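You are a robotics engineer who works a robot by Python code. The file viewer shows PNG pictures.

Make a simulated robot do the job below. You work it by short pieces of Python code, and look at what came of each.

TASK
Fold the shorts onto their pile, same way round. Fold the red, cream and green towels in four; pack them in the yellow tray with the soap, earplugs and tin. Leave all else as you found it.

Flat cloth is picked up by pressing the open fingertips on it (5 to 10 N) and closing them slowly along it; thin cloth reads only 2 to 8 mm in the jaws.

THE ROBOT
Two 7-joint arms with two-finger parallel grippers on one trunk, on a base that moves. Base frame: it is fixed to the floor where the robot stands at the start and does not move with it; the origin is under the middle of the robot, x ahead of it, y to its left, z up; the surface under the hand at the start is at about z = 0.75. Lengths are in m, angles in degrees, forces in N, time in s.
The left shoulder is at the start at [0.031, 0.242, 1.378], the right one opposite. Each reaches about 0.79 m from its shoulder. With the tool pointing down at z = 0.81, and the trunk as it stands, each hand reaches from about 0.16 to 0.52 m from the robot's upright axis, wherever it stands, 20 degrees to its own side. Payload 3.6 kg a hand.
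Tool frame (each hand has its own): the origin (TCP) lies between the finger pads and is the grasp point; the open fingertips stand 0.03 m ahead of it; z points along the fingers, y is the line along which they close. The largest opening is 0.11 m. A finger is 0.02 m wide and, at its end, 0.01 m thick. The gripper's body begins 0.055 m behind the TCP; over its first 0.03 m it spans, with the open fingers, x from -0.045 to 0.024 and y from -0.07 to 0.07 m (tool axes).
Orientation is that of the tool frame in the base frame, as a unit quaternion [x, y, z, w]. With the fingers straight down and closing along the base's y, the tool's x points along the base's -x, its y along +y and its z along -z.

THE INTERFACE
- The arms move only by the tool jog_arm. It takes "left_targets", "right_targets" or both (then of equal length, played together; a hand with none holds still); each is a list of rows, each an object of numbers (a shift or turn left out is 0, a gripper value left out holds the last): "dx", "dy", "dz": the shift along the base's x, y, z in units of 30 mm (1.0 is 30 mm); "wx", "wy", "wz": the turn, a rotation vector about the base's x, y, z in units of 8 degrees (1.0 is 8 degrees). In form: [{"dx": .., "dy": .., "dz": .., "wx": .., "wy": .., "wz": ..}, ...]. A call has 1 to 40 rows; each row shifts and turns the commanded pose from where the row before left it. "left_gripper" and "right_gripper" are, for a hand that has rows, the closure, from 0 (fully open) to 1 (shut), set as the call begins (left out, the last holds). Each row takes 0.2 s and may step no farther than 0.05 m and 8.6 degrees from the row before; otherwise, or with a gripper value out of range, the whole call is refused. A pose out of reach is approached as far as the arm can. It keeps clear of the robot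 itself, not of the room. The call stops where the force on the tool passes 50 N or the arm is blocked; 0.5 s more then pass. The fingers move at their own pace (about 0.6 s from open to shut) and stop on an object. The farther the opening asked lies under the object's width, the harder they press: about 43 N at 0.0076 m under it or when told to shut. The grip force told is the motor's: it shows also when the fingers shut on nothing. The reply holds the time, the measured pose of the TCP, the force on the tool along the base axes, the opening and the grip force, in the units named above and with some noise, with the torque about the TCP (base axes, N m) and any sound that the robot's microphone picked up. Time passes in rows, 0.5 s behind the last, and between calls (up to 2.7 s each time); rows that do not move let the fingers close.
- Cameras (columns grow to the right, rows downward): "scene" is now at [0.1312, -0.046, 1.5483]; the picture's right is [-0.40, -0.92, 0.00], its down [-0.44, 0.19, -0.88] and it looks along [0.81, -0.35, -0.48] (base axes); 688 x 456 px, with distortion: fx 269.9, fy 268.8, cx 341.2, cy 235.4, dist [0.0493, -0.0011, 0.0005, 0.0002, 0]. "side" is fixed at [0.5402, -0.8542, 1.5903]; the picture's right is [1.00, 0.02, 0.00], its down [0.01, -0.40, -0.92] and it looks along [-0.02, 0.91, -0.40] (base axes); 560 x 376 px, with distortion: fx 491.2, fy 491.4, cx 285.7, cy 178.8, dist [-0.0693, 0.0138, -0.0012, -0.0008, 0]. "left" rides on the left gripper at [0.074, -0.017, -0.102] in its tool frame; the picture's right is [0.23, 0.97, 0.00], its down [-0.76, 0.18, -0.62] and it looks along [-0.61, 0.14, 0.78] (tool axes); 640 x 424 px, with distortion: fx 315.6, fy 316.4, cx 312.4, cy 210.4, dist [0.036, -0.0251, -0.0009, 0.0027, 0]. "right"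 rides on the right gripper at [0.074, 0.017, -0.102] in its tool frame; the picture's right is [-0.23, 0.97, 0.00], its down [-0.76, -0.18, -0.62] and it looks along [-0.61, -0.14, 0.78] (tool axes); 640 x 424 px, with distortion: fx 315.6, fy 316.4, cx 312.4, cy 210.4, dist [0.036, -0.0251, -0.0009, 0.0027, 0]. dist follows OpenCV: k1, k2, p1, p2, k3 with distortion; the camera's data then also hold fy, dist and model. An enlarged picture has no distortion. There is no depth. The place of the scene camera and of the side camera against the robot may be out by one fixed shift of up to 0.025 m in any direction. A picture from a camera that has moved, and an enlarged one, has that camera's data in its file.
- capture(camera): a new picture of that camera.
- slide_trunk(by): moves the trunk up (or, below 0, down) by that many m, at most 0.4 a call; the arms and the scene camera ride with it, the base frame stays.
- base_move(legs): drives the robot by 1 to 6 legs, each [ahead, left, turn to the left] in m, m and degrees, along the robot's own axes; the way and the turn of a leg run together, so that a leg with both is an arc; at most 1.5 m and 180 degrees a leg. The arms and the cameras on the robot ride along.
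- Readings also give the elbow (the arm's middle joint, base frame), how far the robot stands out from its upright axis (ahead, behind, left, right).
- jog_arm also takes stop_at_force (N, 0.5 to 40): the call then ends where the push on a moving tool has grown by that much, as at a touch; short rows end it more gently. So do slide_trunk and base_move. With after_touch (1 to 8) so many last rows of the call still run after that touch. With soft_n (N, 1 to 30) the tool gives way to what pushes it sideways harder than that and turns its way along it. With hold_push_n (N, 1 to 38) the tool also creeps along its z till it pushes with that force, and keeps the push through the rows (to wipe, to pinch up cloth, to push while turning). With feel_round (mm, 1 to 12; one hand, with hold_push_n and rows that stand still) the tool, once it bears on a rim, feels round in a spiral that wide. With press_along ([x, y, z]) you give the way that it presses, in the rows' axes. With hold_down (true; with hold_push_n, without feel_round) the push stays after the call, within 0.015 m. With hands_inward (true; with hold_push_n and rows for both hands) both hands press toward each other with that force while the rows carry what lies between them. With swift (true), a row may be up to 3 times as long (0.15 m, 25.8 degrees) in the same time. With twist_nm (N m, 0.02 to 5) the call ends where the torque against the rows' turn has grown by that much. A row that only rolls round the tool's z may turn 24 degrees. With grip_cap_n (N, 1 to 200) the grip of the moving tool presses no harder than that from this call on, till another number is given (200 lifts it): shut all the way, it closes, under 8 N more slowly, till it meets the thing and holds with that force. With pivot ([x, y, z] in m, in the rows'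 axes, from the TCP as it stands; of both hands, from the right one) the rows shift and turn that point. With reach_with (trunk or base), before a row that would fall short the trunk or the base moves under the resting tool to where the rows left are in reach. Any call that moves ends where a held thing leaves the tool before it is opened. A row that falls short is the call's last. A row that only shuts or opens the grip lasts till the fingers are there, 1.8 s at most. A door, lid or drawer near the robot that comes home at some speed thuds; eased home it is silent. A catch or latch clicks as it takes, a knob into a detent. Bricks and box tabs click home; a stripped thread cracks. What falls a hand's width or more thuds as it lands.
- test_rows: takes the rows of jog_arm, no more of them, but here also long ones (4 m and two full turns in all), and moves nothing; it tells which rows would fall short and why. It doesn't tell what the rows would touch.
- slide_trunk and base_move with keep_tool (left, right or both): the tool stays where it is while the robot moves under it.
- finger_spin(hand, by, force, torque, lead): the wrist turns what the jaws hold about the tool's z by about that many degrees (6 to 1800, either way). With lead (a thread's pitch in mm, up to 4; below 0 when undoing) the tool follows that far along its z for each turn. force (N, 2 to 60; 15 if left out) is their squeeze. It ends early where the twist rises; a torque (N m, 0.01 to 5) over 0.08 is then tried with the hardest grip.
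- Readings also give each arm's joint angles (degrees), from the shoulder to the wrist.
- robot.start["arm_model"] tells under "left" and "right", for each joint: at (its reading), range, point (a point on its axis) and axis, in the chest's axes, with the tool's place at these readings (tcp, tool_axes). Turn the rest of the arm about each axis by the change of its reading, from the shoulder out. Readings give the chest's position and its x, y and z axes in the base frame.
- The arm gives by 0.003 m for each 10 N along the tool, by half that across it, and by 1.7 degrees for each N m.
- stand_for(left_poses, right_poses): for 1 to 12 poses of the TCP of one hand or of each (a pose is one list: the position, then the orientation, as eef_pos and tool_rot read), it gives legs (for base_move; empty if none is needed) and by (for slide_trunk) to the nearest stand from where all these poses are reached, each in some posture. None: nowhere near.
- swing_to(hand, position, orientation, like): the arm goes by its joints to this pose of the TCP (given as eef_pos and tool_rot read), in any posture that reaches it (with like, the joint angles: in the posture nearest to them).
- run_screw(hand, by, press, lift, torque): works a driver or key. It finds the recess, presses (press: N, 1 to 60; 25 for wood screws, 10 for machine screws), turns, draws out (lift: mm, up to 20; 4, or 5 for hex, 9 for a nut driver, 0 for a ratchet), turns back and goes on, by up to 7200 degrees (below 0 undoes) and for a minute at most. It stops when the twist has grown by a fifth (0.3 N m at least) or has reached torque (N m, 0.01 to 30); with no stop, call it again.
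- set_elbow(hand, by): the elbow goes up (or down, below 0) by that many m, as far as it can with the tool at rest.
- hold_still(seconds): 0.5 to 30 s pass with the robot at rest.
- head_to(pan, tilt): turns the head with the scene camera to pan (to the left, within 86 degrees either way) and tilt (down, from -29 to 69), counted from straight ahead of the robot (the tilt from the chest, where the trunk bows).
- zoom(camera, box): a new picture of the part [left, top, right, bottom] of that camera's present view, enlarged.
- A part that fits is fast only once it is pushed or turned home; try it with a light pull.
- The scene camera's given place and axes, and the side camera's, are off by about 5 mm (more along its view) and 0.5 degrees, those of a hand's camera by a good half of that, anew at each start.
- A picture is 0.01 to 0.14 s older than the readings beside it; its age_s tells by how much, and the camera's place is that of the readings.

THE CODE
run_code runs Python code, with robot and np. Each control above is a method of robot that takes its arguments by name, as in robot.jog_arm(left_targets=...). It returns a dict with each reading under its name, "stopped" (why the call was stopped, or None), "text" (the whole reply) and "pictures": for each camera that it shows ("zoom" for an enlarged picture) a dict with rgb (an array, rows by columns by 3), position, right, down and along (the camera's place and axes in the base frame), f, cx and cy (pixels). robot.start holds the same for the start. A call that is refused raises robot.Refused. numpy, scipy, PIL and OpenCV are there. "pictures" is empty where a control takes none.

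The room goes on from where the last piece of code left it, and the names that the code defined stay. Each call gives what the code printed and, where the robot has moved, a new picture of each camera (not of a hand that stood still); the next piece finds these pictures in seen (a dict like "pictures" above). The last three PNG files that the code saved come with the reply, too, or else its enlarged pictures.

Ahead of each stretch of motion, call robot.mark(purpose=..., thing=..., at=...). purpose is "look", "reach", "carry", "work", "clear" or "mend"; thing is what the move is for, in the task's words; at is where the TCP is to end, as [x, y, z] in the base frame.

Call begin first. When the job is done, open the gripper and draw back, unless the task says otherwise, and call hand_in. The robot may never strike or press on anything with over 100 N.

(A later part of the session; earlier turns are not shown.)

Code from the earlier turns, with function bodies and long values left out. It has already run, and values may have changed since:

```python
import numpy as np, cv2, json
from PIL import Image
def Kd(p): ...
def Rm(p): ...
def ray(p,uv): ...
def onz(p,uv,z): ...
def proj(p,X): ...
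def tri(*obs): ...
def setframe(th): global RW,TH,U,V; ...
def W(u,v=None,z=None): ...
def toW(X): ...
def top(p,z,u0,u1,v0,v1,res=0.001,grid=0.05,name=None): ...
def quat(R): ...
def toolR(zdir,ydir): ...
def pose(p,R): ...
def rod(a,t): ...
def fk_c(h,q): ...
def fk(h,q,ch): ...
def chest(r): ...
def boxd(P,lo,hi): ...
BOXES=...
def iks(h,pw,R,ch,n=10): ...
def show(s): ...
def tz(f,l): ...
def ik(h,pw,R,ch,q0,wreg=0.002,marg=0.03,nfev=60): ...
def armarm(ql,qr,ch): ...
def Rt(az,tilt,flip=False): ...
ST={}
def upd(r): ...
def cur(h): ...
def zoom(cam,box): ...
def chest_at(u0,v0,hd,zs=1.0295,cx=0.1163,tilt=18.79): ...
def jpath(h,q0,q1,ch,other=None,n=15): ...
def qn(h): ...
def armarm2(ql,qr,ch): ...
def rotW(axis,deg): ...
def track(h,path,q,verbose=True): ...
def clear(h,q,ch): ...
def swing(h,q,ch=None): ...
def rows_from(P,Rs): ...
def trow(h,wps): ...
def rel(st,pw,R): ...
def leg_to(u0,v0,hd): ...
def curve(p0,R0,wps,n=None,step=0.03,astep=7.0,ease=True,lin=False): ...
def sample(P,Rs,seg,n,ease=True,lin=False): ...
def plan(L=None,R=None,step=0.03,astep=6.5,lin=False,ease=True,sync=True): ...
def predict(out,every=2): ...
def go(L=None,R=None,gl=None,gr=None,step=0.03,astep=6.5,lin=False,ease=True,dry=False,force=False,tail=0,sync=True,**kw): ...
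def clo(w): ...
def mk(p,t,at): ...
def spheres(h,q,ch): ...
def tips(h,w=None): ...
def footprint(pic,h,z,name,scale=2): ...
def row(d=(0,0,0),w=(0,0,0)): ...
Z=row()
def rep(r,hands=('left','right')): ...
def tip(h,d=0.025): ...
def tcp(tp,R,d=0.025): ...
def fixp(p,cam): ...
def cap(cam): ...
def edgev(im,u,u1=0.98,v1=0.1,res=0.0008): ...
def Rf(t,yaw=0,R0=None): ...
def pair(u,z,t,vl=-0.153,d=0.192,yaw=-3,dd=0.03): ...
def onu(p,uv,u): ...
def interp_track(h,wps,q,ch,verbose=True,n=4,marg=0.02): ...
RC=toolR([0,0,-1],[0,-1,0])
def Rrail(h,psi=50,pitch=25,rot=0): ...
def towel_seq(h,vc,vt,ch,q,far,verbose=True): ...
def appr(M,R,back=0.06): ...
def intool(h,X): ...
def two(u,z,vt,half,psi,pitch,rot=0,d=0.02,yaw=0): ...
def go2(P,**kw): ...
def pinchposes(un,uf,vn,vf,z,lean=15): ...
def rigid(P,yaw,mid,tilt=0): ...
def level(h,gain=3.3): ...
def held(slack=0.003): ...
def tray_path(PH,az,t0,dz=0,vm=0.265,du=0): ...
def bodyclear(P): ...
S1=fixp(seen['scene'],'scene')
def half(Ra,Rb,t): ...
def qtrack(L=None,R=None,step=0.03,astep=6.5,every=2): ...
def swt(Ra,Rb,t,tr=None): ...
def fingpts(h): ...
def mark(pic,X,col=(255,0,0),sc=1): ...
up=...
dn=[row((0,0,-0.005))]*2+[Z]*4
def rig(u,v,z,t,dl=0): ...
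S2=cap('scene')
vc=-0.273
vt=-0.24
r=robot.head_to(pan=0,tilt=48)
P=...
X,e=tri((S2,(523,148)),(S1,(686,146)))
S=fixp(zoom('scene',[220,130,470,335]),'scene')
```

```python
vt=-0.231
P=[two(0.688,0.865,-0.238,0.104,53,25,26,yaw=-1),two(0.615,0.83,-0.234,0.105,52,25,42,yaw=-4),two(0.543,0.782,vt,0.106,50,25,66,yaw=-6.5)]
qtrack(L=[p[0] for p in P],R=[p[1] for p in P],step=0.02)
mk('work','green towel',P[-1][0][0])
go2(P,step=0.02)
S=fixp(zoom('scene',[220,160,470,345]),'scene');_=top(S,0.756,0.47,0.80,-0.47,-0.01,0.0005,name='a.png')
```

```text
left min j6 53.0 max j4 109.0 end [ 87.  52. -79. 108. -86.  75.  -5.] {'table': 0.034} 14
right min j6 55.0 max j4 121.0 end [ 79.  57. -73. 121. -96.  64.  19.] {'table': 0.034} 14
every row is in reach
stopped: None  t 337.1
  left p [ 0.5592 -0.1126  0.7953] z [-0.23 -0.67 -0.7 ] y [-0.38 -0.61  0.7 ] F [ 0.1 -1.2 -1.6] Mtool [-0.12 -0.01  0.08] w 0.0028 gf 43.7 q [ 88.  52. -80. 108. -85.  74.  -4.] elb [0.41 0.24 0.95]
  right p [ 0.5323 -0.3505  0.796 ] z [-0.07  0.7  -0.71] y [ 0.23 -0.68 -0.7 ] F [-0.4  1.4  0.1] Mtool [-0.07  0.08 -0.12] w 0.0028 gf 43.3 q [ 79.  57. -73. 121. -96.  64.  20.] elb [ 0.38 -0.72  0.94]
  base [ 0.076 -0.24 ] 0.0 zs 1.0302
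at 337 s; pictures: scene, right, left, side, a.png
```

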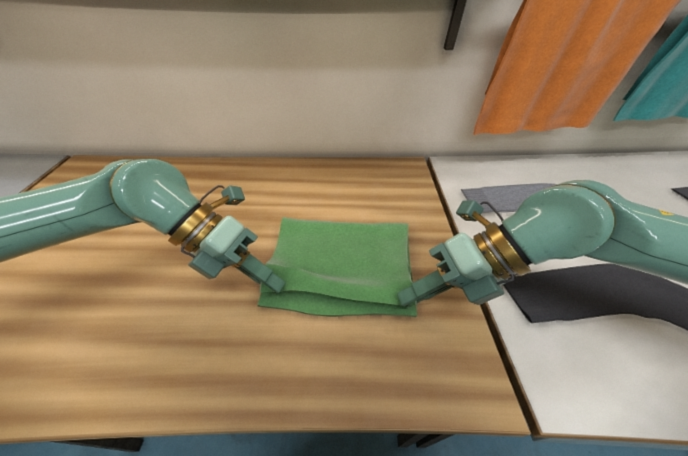

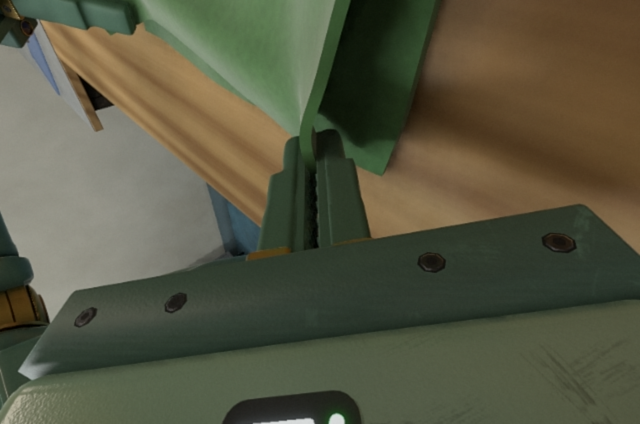

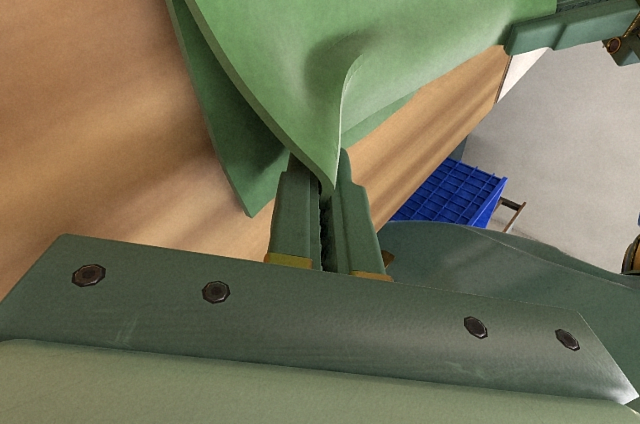

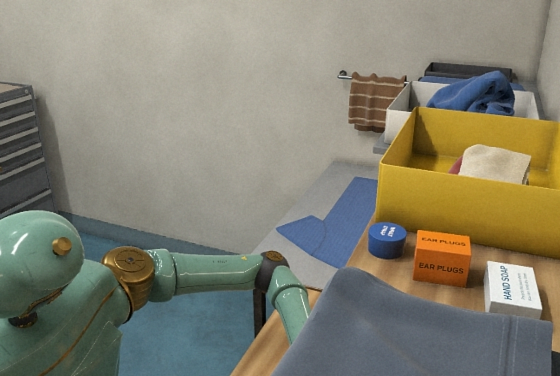

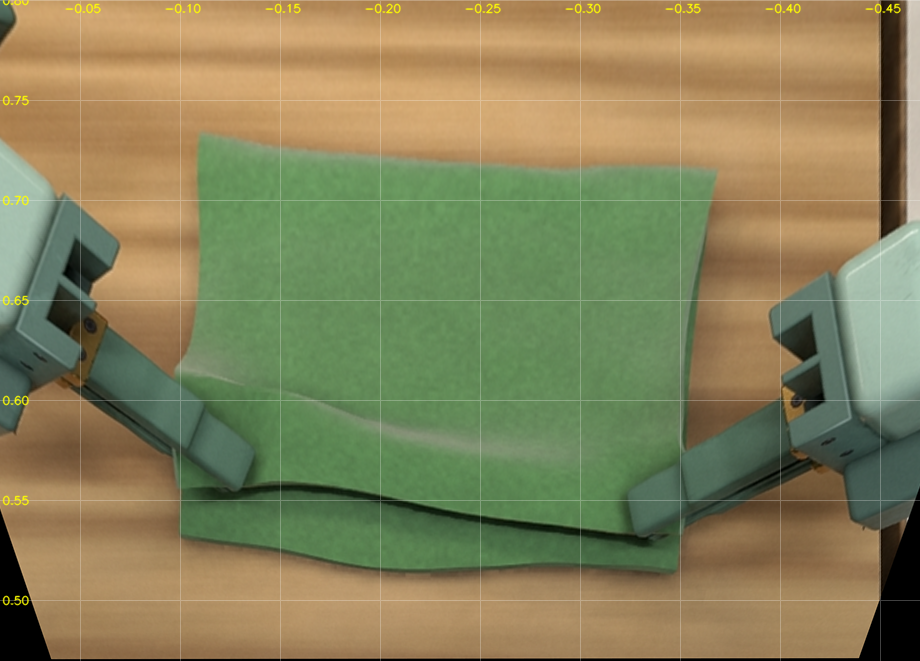

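```python
go2([two(0.537,0.781,vt,0.106,50,25,66,yaw=-6)],step=0.01)
P=[two(0.537,0.786,vt,0.145,50,25,66,yaw=-5),two(0.54,0.825,vt,0.175,40,30,62,yaw=-2)]
mk('clear','green towel',P[-1][0][0])
r=robot.jog_arm(left_targets=[Z],right_targets=[Z],left_gripper=clo(0.022),right_gripper=clo(0.022));upd(r)
go2(P,step=0.018)
S=fixp(zoom('scene',[220,160,470,345]),'scene');_=top(S,0.757,0.47,0.80,-0.47,-0.01,0.0005,name='a.png')
```

```text
stopped: None  t 337.7
  left p [ 0.5538 -0.1119  0.7958] z [-0.23 -0.67 -0.71] y [-0.38 -0.61  0.7 ] F [ 0.2 -1.  -1.7] Mtool [-0.18  0.01  0.09] w 0.0028 gf 43.3 q [ 87.  53. -80. 109. -86.  73.  -4.] elb [0.41 0.24 0.95]
  right p [ 0.528  -0.3502  0.7957] z [-0.08  0.7  -0.71] y [ 0.24 -0.67 -0.7 ] F [ 0.2  1.4 -0.1] Mtool [ 0.    0.   -0.11] w 0.0028 gf 42.9 q [ 79.  58. -73. 122. -96.  64.  19.] elb [ 0.38 -0.73  0.94]
  base [ 0.076 -0.24 ] 0.0 zs 1.0302
stopped: None  t 340.4
  left p [ 0.5495 -0.0454  0.8418] z [-0.15 -0.55 -0.82] y [-0.33 -0.76  0.56] F [ 0.2  0.1 -1.4] Mtool [-0.11 -0.01 -0.  ] w 0.022 gf 0.0 q [ 96.  62. -80. 116. -92.  85.   2.] elb [0.38 0.27 0.99]
  right p [ 0.5367 -0.4177  0.8417] z [-0.11  0.56 -0.82] y [ 0.28 -0.77 -0.57] F [-0.6  0.4  0. ] Mtool [-0.05  0.05 -0.02] w 0.0217 gf 0.2 q [ 91.  64. -74. 121. -94.  83.  10.] elb [ 0.37 -0.74  0.98]
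  base [ 0.076 -0.24 ] 0.0 zs 1.0291
at 340 s; pictures: scene, right, left, side, a.png
```

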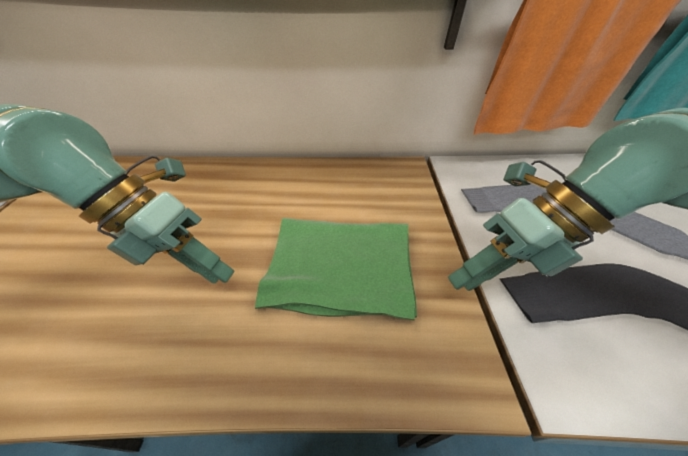

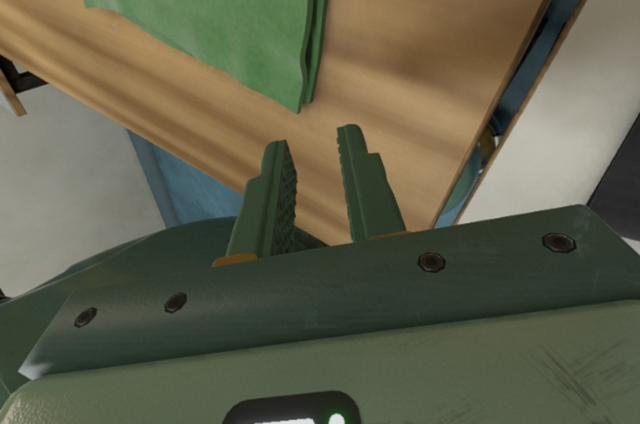

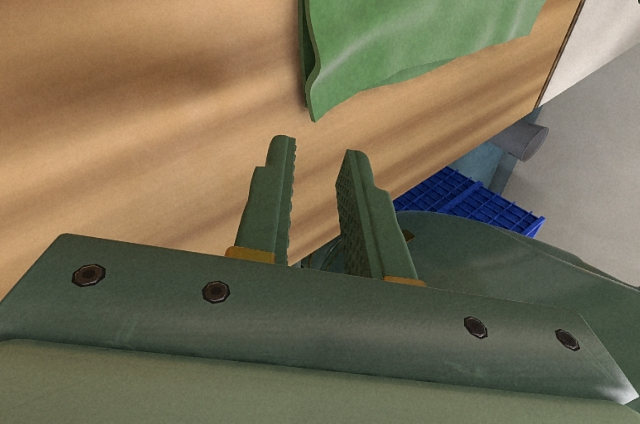

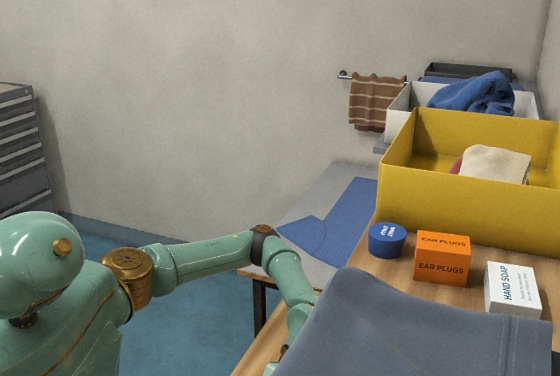

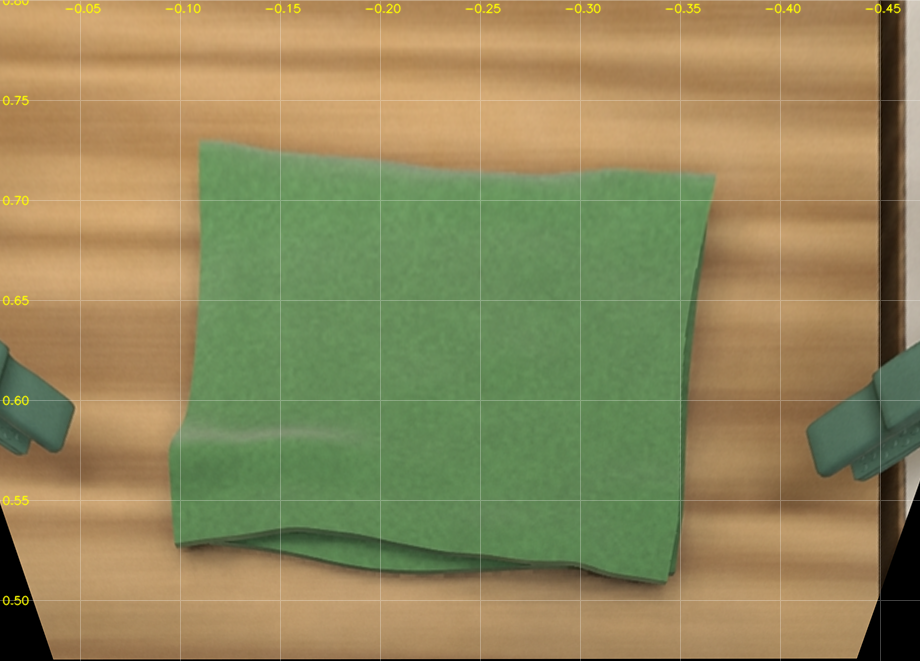

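```python
yw=-5.0;Y=rotW([0,0,1],yw)
Rfar=Y@RC;Rnear=Y@rotW([0,1,0],-13)@RC
B=(tcp((0.696,-0.232,0.764),Rfar,0.03),Rfar);A=(tcp((0.546,-0.212,0.7695),Rnear,0.03),Rnear)
Lp=[((0.54,-0.115,0.865),swt(cur('left')[1],A[1],0.55)),(A[0]+up+[0,0.01,0],A[1]),A]
Rp=[((0.63,-0.345,0.865),swt(cur('right')[1],B[1],0.55)),(B[0]+up-[0,0.01,0],B[1]),B]
go(L=Lp,R=Rp,dry=True,step=0.025)
PHt=[A,B];midt=(A[0]+B[0])/2-[0,0,0.03]
P=[rigid(PHt,0,midt+[-0.012,0,0.06]),rigid(PHt,-40,(0.565,-0.23,0.85)),rigid(PHt,-76,(0.53,-0.23,0.905),5),rigid(PHt,-85,(0.522,-0.22,1.015),10)]
go(L=Lp+[p[0] for p in P],R=Rp+[p[1] for p in P],dry=True,step=0.035,astep=8)
```

```text
14 rows; every row is in reach
({'arms': 0.03}, {'left': array([ 109.,   18.,  -98.,  118., -138.,  102.,   65.]), 'right': array([ 107.,    3.,  -96.,   63., -120.,  102.,   33.])})
25 rows; every row is in reach
({'r_shelf': 0.038, 'arms': 0.02}, {'left': array([ 135.,   38.,  -78.,  118., -101.,  109.,  -41.]), 'right': array([ 127.,   22.,  -69.,  112., -127.,  140.,  131.])})
at 340 s; pictures: scene, side
```

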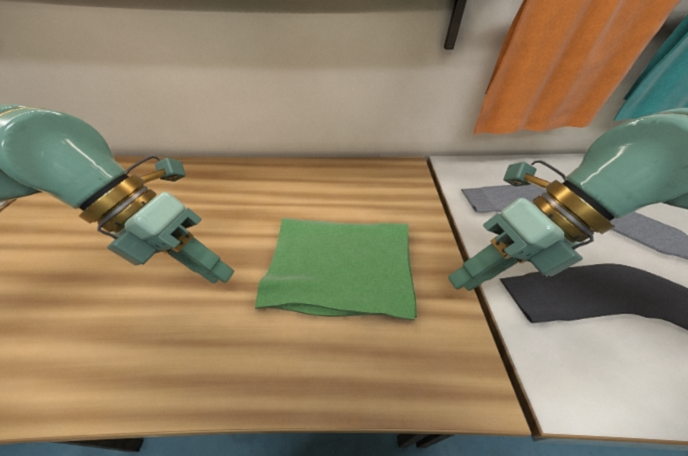

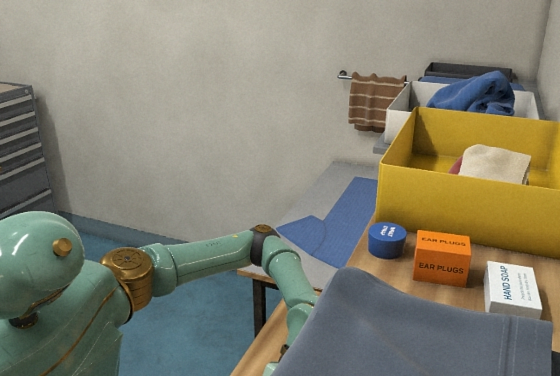

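```python
mk('reach','green towel',A[0]-[0,0,0.012])
go(L=Lp,R=Rp,step=0.025,gl=clo(0.097),gr=clo(0.097))
m0={h:(np.array(ST[h+'_moment'])@cur(h)[1])[0] for h in('left','right')}
r=rep(robot.jog_arm(left_targets=dn,right_targets=dn,hold_push_n=7,press_along=[0,0,-1]))
```

```text
stopped: None  t 343.7
  left p [ 0.5389 -0.2112  0.798 ] z [ 0.23 -0.02 -0.97] y [-0.09 -1.    0.  ] F [-0.1  0.1  0.2] Mtool [0.01 0.02 0.  ] w 0.0967 gf 0.1 q [ 109.   18.  -98.  118. -138.  101.   66.] elb [0.52 0.08 1.02]
  right p [ 0.6963 -0.2317  0.794 ] z [-0. -0. -1.] y [-0.09 -1.    0.  ] F [-0.   0.4 -0.3] Mtool [-0.06  0.01  0.  ] w 0.0967 gf 0.1 q [ 107.    3.  -95.   62. -121.  102.   33.] elb [ 0.53 -0.46  1.01]
  base [ 0.076 -0.24 ] 0.0 zs 1.03
stopped: None  t 345.3
    left_mean force : [2.43, 0.51, 8.45]
    right_mean force : [0.26, -1.16, 9.37]
  left p [ 0.5391 -0.2113  0.7873] z [ 0.23 -0.02 -0.97] y [-0.09 -1.    0.  ] F [1.9 1.3 7.4] Mtool [0.01 0.09 0.02] w 0.0967 gf 0.0 q [ 108.   18. -100.  118. -139.  100.   66.] elb [0.52 0.08 1.02]
  right p [ 0.6962 -0.2314  0.7846] z [-0. -0. -1.] y [-0.09 -1.    0.  ] F [-0.7 -0.9  5.7] Mtool [-0.13 -0.1   0.01] w 0.0967 gf 0.1 q [ 106.    3.  -96.   62. -121.  101.   33.] elb [ 0.53 -0.46  1.01]
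  base [ 0.076 -0.24 ] 0.0 zs 1.0302
at 345 s; pictures: scene, right, left, side
```

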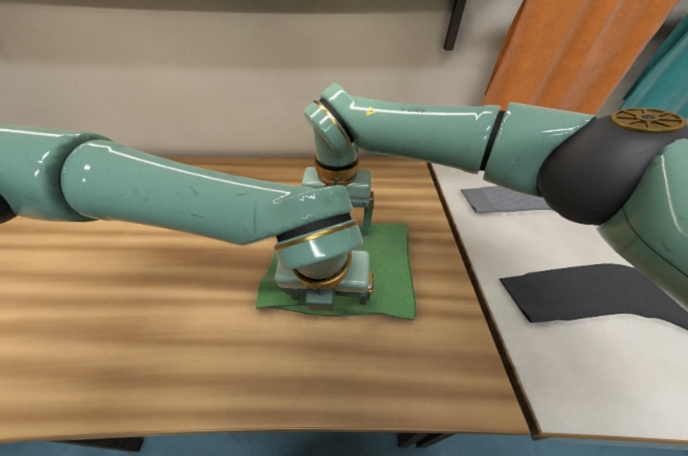

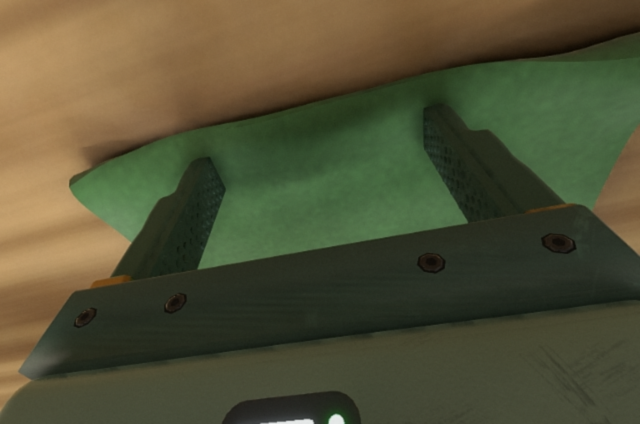

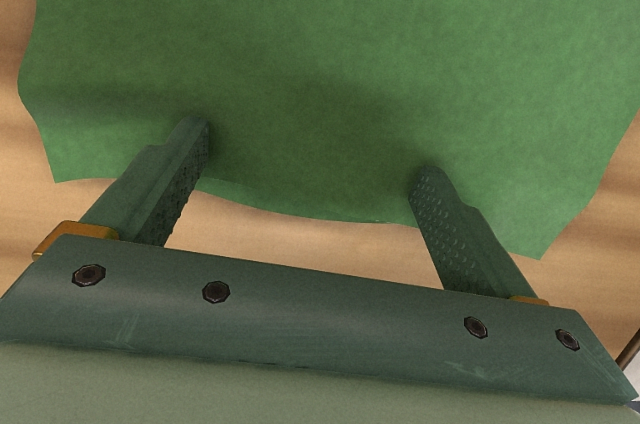

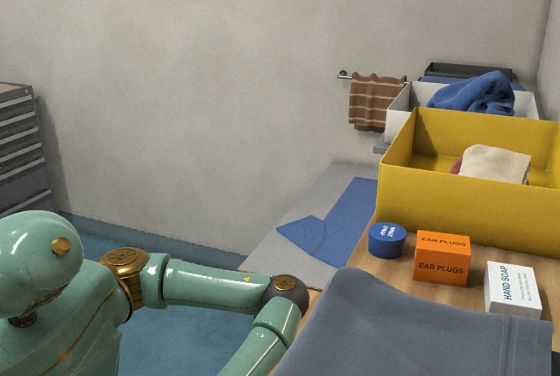

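```python
mk('work','green towel',cur('left')[0])
r=rep(robot.jog_arm(left_targets=[Z]*5,right_targets=[level('right',1.8)]+[Z]*4,left_gripper=clo(0.045),right_gripper=clo(0.045),hold_push_n=7,press_along=[0,0,-1],grip_cap_n=40))
r=rep(robot.jog_arm(left_targets=[Z]*6,right_targets=[Z]*6,left_gripper=1,right_gripper=1,hold_push_n=7,press_along=[0,0,-1],grip_cap_n=40))
Z2=zoom('scene',[260,250,400,342]);Image.fromarray(Z2['rgb']).save('a.png')
PH,mid,az=held(0.003);print(mid,az)
```

```text
stopped: stopped in row 5 (right hand): the held thing left the tool; the commanded pose is now the measured one  t 347.0
    left_mean force : [0.13, 0.27, 7.04]
    right_mean force : [-0.05, -0.21, 7.24]
    stopped in row 5 (right hand) : the held thing left the tool; the commanded pose is now the measured one
  left p [ 0.5393 -0.2117  0.7884] z [ 0.23 -0.02 -0.97] y [-0.08 -1.    0.  ] F [-0.3  0.2  3.2] Mtool [0.02 0.01 0.  ] w 0.0437 gf 0.8 q [ 108.   18.  -99.  118. -139.  100.   66.] elb [0.52 0.08 1.02]
  right p [ 0.6957 -0.2313  0.7858] z [-0. -0. -1.] y [-0.09 -1.    0.  ] F [-0.2  0.2  2.7] Mtool [-0.08 -0.06 -0.01] w 0.0446 gf 1.1 q [ 106.    3.  -96.   62. -121.  101.   33.] elb [ 0.53 -0.46  1.01]
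  base [ 0.076 -0.24 ] 0.0 zs 1.03
stopped: None  t 349.3
    left_mean force : [2.0, -0.24, 7.1]
    right_mean force : [-0.36, 1.9, 8.74]
  left p [ 0.5396 -0.212   0.7879] z [ 0.23 -0.02 -0.97] y [-0.08 -1.    0.  ] F [2.5 0.3 5.6] Mtool [0.06 0.05 0.04] w 0.0118 gf 40.9 q [ 108.   18.  -99.  118. -139.  100.   66.] elb [0.52 0.08 1.02]
  right p [ 0.696  -0.2302  0.7872] z [ 0.  0. -1.] y [-0.09 -1.   -0.  ] F [-1.2  2.   8.2] Mtool [ 0.   -0.04  0.02] w 0.0124 gf 42.9 q [ 106.    3.  -95.   62. -121.  101.   33.] elb [ 0.52 -0.46  1.01]
  base [ 0.076 -0.24 ] 0.0 zs 1.0302
[ 0.6213 -0.2214  0.758 ] 173.34961826795208
at 349 s; pictures: scene, right, left, side, a.png
```

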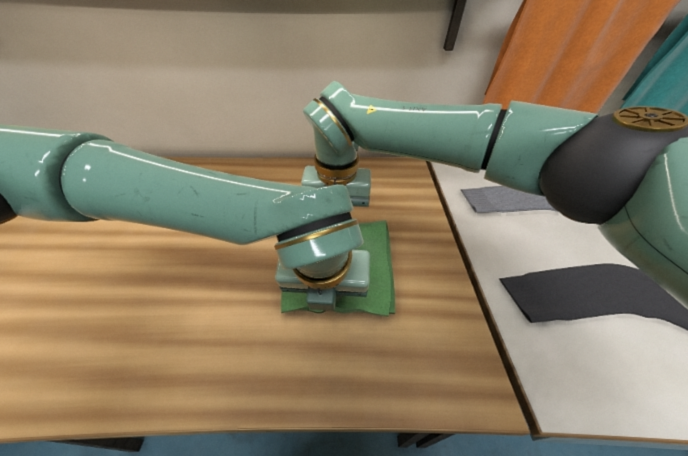

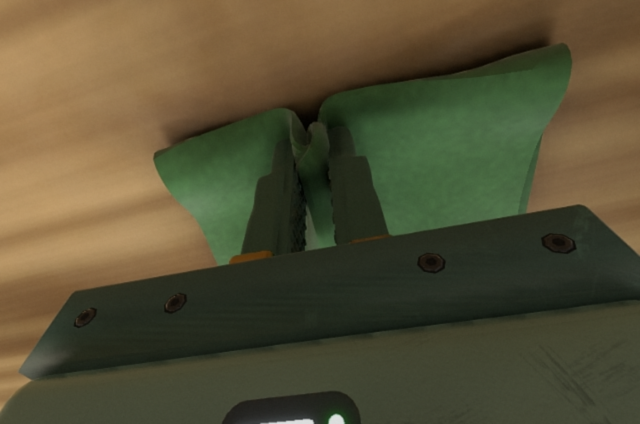

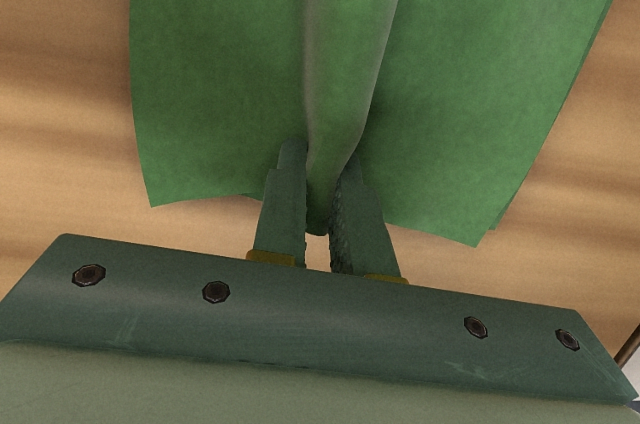

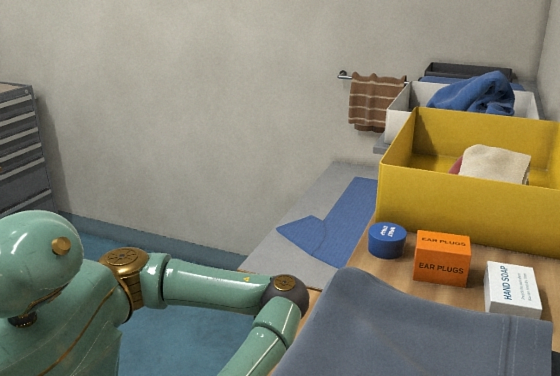

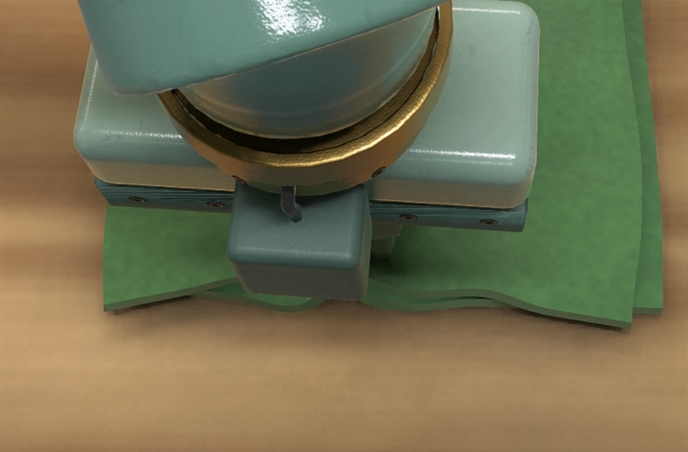

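```python
P=[rigid(PH,0,mid+[-0.012,0,0.07]),rigid(PH,-40,(0.565,-0.225,0.852)),rigid(PH,-75,(0.53,-0.22,0.905),5),rigid(PH,90-az,(0.522,-0.21,1.015),10)]
go2(P,step=0.022,dry=True)
mk('work','green towel',P[-1][0][0])
go2(P,step=0.022)
```

```text
22 rows; every row is in reach
({'r_shelf': 0.034, 'arms': 0.018}, {'left': array([141.,  41., -85., 120., -95., 102., -39.]), 'right': array([ 127.,   20.,  -69.,  110., -128.,  140.,  129.])})
stopped: None  t 354.2
  left p [ 0.5167 -0.1292  1.0416] z [ 0.17 -0.24 -0.96] y [-0.99 -0.03 -0.17] F [-0.1 -2.4 -0.6] Mtool [-0.03  0.11 -0.17] w 0.0096 gf 32.4 q [138.  41. -82. 120. -98. 104. -39.] elb [0.43 0.19 1.15]
  right p [ 0.5165 -0.2843  1.0407] z [ 0.17  0.   -0.99] y [-0.99 -0.03 -0.17] F [ 0.4  3.2 -0.6] Mtool [-0.09  0.02 -0.19] w 0.0105 gf 35.5 q [ 128.   20.  -71.  111. -125.  137.  131.] elb [ 0.49 -0.56  1.13]
  base [ 0.076 -0.24 ] 0.0 zs 1.031
at 354 s; pictures: scene, right, left, side
```

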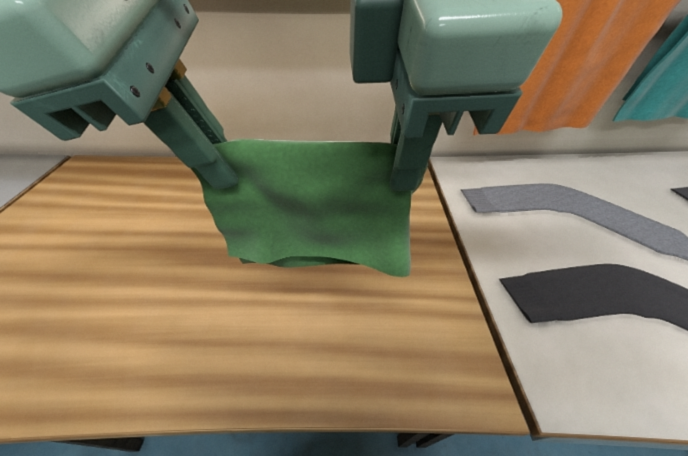

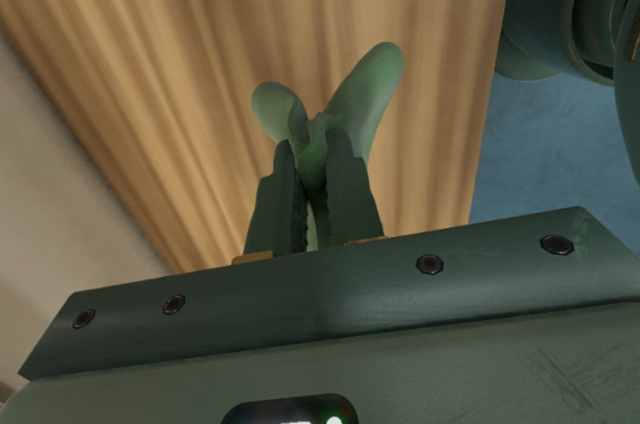

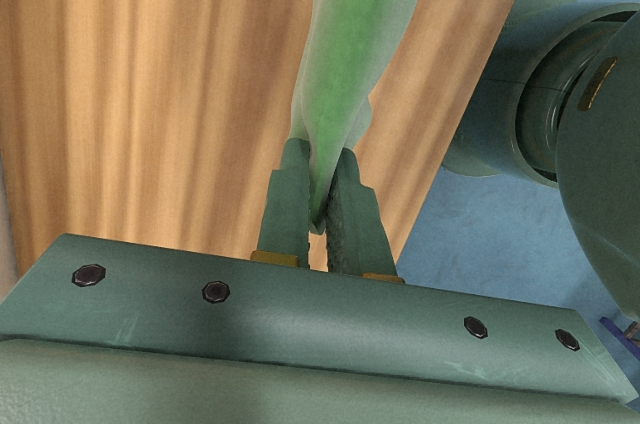

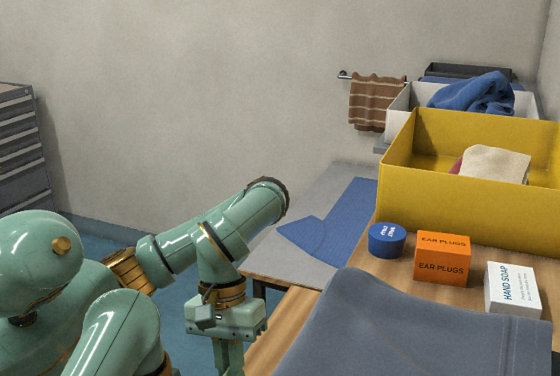

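```python
mk('carry','green towel',(0.60,0.31,1.43))
r=rep(robot.jog_arm(left_targets=[row((0,-0.002,0.012))],right_targets=[row((0,0.002,0.012))]))
r=rep(robot.slide_trunk(by=0.39))
print(leg_to(0.165,0.165,5))
```

```text
stopped: None  t 355.5
  left p [ 0.5169 -0.1307  1.0533] z [ 0.17 -0.23 -0.96] y [-0.99 -0.03 -0.17] F [ 0.1 -0.7 -0.7] Mtool [-0.02  0.02 -0.16] w 0.0096 gf 32.2 q [140.  40. -82. 119. -97. 106. -40.] elb [0.43 0.19 1.16]
  right p [ 0.5172 -0.2835  1.0513] z [ 0.17  0.   -0.99] y [-0.99 -0.03 -0.17] F [ 0.1  1.5 -0.7] Mtool [-0.04  0.13 -0.17] w 0.0105 gf 35.6 q [ 130.   20.  -71.  109. -124.  138.  130.] elb [ 0.49 -0.56  1.14]
  base [ 0.076 -0.24 ] 0.0 zs 1.031
stopped: None  t 361.1
  left p [ 0.5173 -0.1312  1.4425] z [ 0.17 -0.23 -0.96] y [-0.98 -0.03 -0.17] F [-0.1 -0.3 -0.7] Mtool [-0.   -0.02 -0.15] w 0.0096 gf 32.4 q [ 119.   34.  -90.   97. -101.  104.  -56.] elb [0.35 0.16 1.55]
  right p [ 0.5175 -0.2831  1.4415] z [ 0.17  0.   -0.98] y [-0.98 -0.03 -0.17] F [-0.1  0.7 -0.3] Mtool [-0.05  0.11 -0.16] w 0.0105 gf 35.8 q [ 118.   18.  -88.   88. -115.  121.  118.] elb [ 0.38 -0.54  1.56]
  base [ 0.076 -0.24 ] 0.0 zs 1.4206
[0.10652841897915345, 0.4009411048472148, 5.0]
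at 361 s; pictures: scene, right, left, side
```

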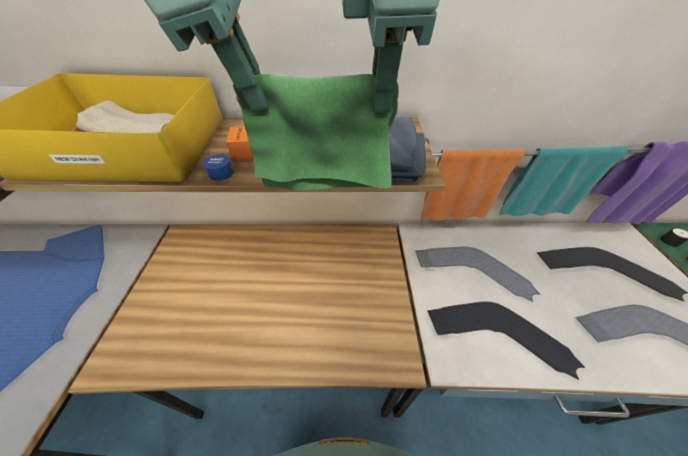

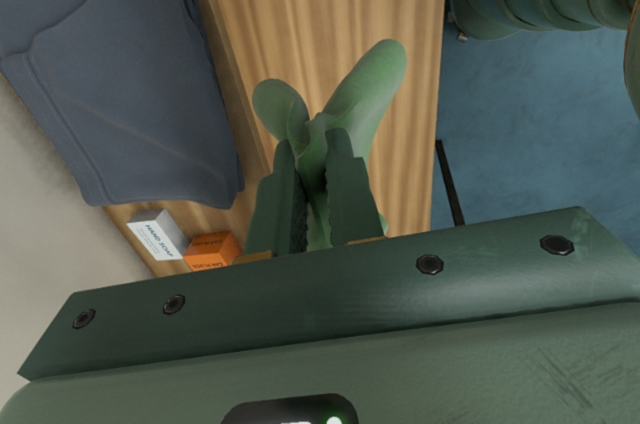

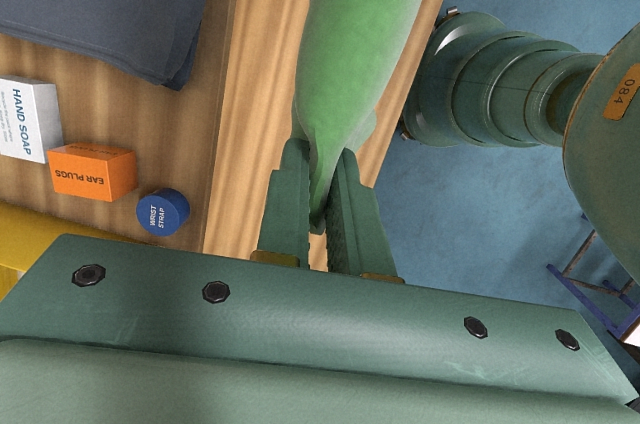

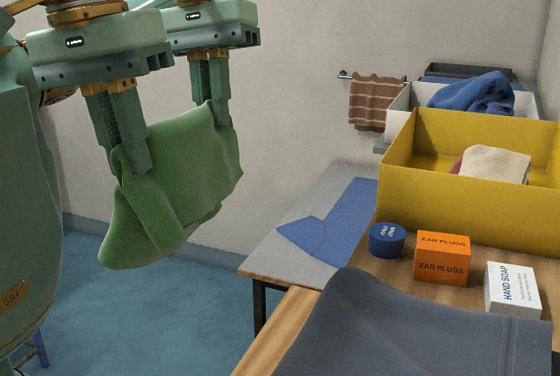

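```python
PH,mid0,az=held(0.0);print(mid0,az)
t0=np.degrees(np.arctan2(toW(PH[1][1][:,2])[0],-toW(PH[1][1][:,2])[2]));print(t0)
vm=0.258
path=[rig(0.70,0.245,1.44,25),rig(0.81,vm,1.43,45,0.004),rig(0.885,vm,1.37,60,0.012),rig(0.888,vm,1.338,60,0.02),rig(0.866,vm,1.32,55,0.022),rig(0.843,vm,1.298,48,0.025),rig(0.824,vm,1.282,42,0.028),rig(0.813,vm,1.275,38,0.03)]
for p in path: print(bodyclear(p))
for st in((0.165,0.165,5),(0.165,0.18,5)):
    Q=[[rel(st,*x) for x in p] for p in path]
    rows,out=plan([q[0] for q in Q],[q[1] for q in Q],0.03,6.5,False,True,True)
    print(st,robot.test_rows(**rows)['text'][:300])
```

```text
[ 0.5226 -0.2106  1.4129] 90.0976390350545
9.992767379272228
[{'tray': (0.187, 0.269, 0.232), 'trayL': (0.197, 0.319, 0.246)}, {'tray': (0.198, 0.24, 0.234), 'trayR': (0.2, 0.239, 0.241)}]
[{'tray': (0.137, 0.237, 0.191), 'trayL': (0.145, 0.283, 0.203)}, {'tray': (0.139, 0.191, 0.189), 'trayR': (0.149, 0.19, 0.201)}]
[{'tray': (0.098, 0.165, 0.117), 'trayL': (0.076, 0.215, 0.122)}, {'tray': (0.088, 0.114, 0.107), 'trayR': (0.071, 0.094, 0.112)}]
[{'tray': (0.077, 0.142, 0.094), 'trayL': (0.061, 0.195, 0.097)}, {'tray': (0.062, 0.087, 0.077), 'trayR': (0.055, 0.058, 0.082)}]
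[{'tray': (0.062, 0.13, 0.082), 'trayL': (0.058, 0.191, 0.093)}, {'tray': (0.044, 0.071, 0.064), 'trayR': (0.054, 0.05, 0.076)}]
[{'tray': (0.047, 0.121, 0.073), 'trayL': (0.055, 0.187, 0.088)}, {'tray': (0.029, 0.056, 0.051), 'trayR': (0.054, 0.042, 0.07)}]
[{'tray': (0.035, 0.115, 0.067), 'trayL': (0.054, 0.184, 0.086)}, {'tray': (0.016, 0.046, 0.043), 'trayR': (0.054, 0.036, 0.066)}]
[{'tray': (0.029, 0.114, 0.067), 'trayL': (0.055, 0.185, 0.087)}, {'tray': (0.014, 0.044, 0.041), 'trayR': (0.054, 0.036, 0.065)}]
(0.165, 0.165, 5) every row is in reach
(0.165, 0.18, 5) every row is in reach
at 362 s; pictures: scene, side
```

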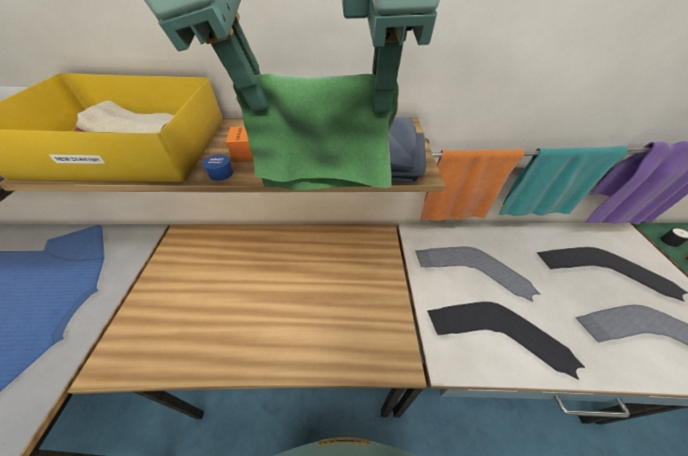

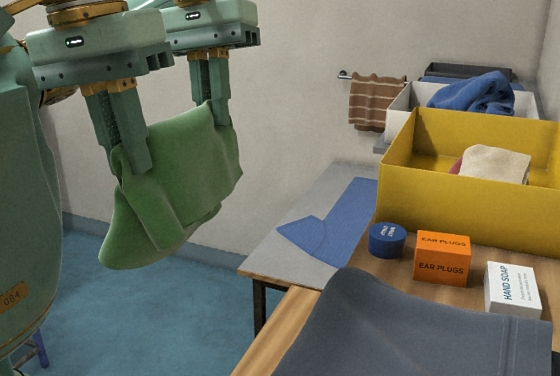

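```python
r=rep(robot.base_move(legs=[leg_to(0.165,0.165,5)]))
PH,mid0,az=held(0.0);print(mid0,az)
t0=np.degrees(np.arctan2(toW(PH[1][1][:,2])[0],-toW(PH[1][1][:,2])[2]));print(t0)
vm=0.252
A=[rig(0.70,0.24,1.442,25),rig(0.81,vm,1.432,45,0.004),rig(0.886,vm,1.368,60,0.014)]
go2(A,dry=True,step=0.025)
```

```text
stopped: None  t 364.9
  left p [0.5922 0.3066 1.4433] z [ 0.19 -0.21 -0.96] y [-0.98 -0.12 -0.17] F [ 0.1 -0.1 -0.9] Mtool [-0.1   0.02  0.08] w 0.0096 gf 32.0 q [ 119.   34.  -90.   97. -101.  104.  -56.] elb [0.4  0.58 1.55]
  right p [0.6061 0.1552 1.4421] z [ 0.17  0.02 -0.98] y [-0.98 -0.11 -0.17] F [-0.3  0.4 -0.6] Mtool [-0.02  0.07 -0.  ] w 0.0109 gf 35.8 q [ 118.   18.  -88.   88. -115.  121.  118.] elb [ 0.49 -0.12  1.56]
  base [0.164 0.16 ] 5.0 zs 1.4208
[0.6046 0.2279 1.4136] 95.30490351515587
9.966047270102978
15 rows; every row is in reach
({'arms': 0.024}, {'left': array([  99.,   23.,  -92.,   66., -128.,   46.,  -55.]), 'right': array([ 108.,    4., -112.,   60., -142.,   66.,  151.])})
at 365 s; pictures: scene, right, left, side
```

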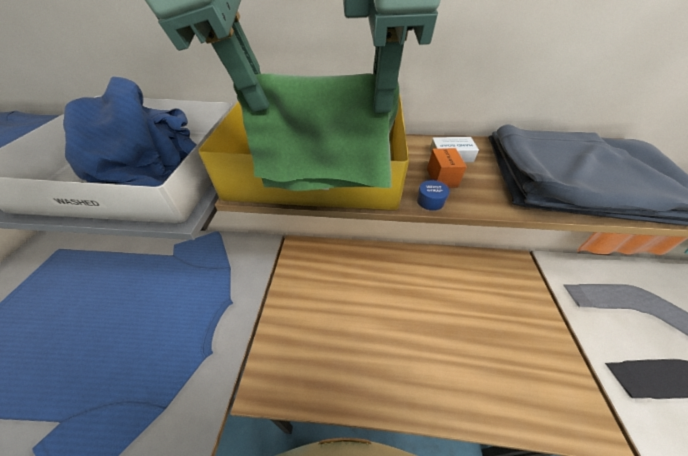

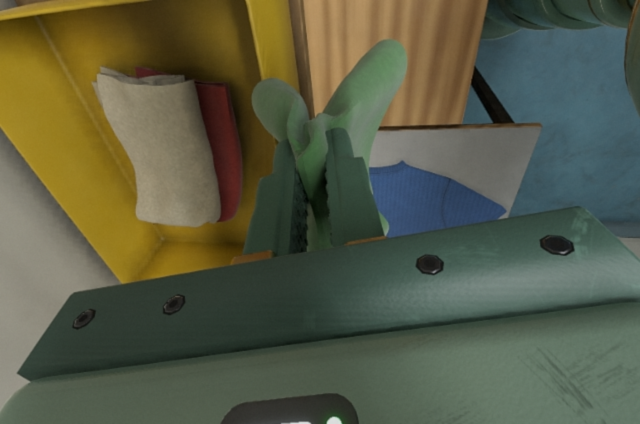

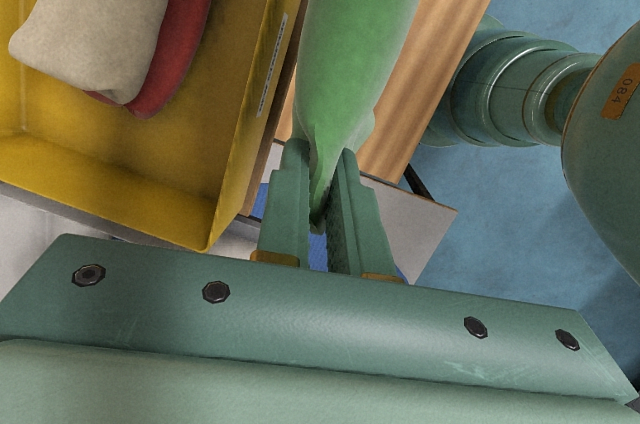

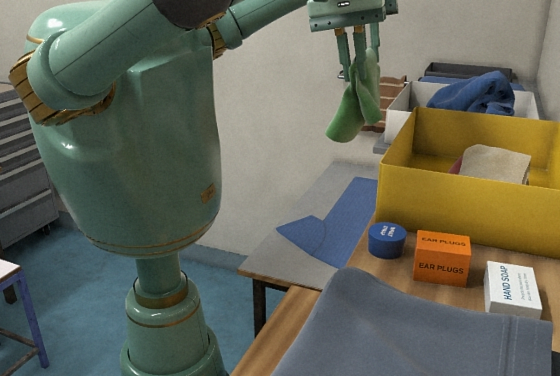

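```python
A=[rig(0.70,0.24,1.442,25),rig(0.81,vm,1.432,45,0.006),rig(0.888,vm,1.378,60,0.018)]
mk('carry','green towel',A[-1][0][0])
go2(A,step=0.025)
Zd=zoom('side',[400,60,560,198]);Image.fromarray(Zd['rgb']).resize((1120,int(1120*Zd['rgb'].shape[0]/Zd['rgb'].shape[1]))).save('a.png')
Z2=zoom('scene',[230,60,420,186]);Image.fromarray(Z2['rgb']).save('b.png')
```

```text
stopped: None  t 368.6
  left p [0.8621 0.3321 1.4017] z [ 0.84 -0.23 -0.49] y [-0.5  -0.03 -0.86] F [ 0.5  0.2 -1.8] Mtool [-0.03  0.07 -0.02] w 0.0093 gf 29.9 q [  98.   23.  -88.   65. -129.   49.  -59.] elb [0.46 0.53 1.46]
  right p [0.8635 0.1803 1.3832] z [ 0.86  0.   -0.5 ] y [-0.5  -0.02 -0.86] F [-1.1  1.3  0.2] Mtool [-0.22  0.16 -0.04] w 0.0102 gf 34.1 q [ 102.    6.  -99.   59. -152.   72.  142.] elb [ 0.52 -0.05  1.48]
  base [0.164 0.16 ] 5.0 zs 1.4211
at 369 s; pictures: scene, right, left, side, a.png, b.png
```

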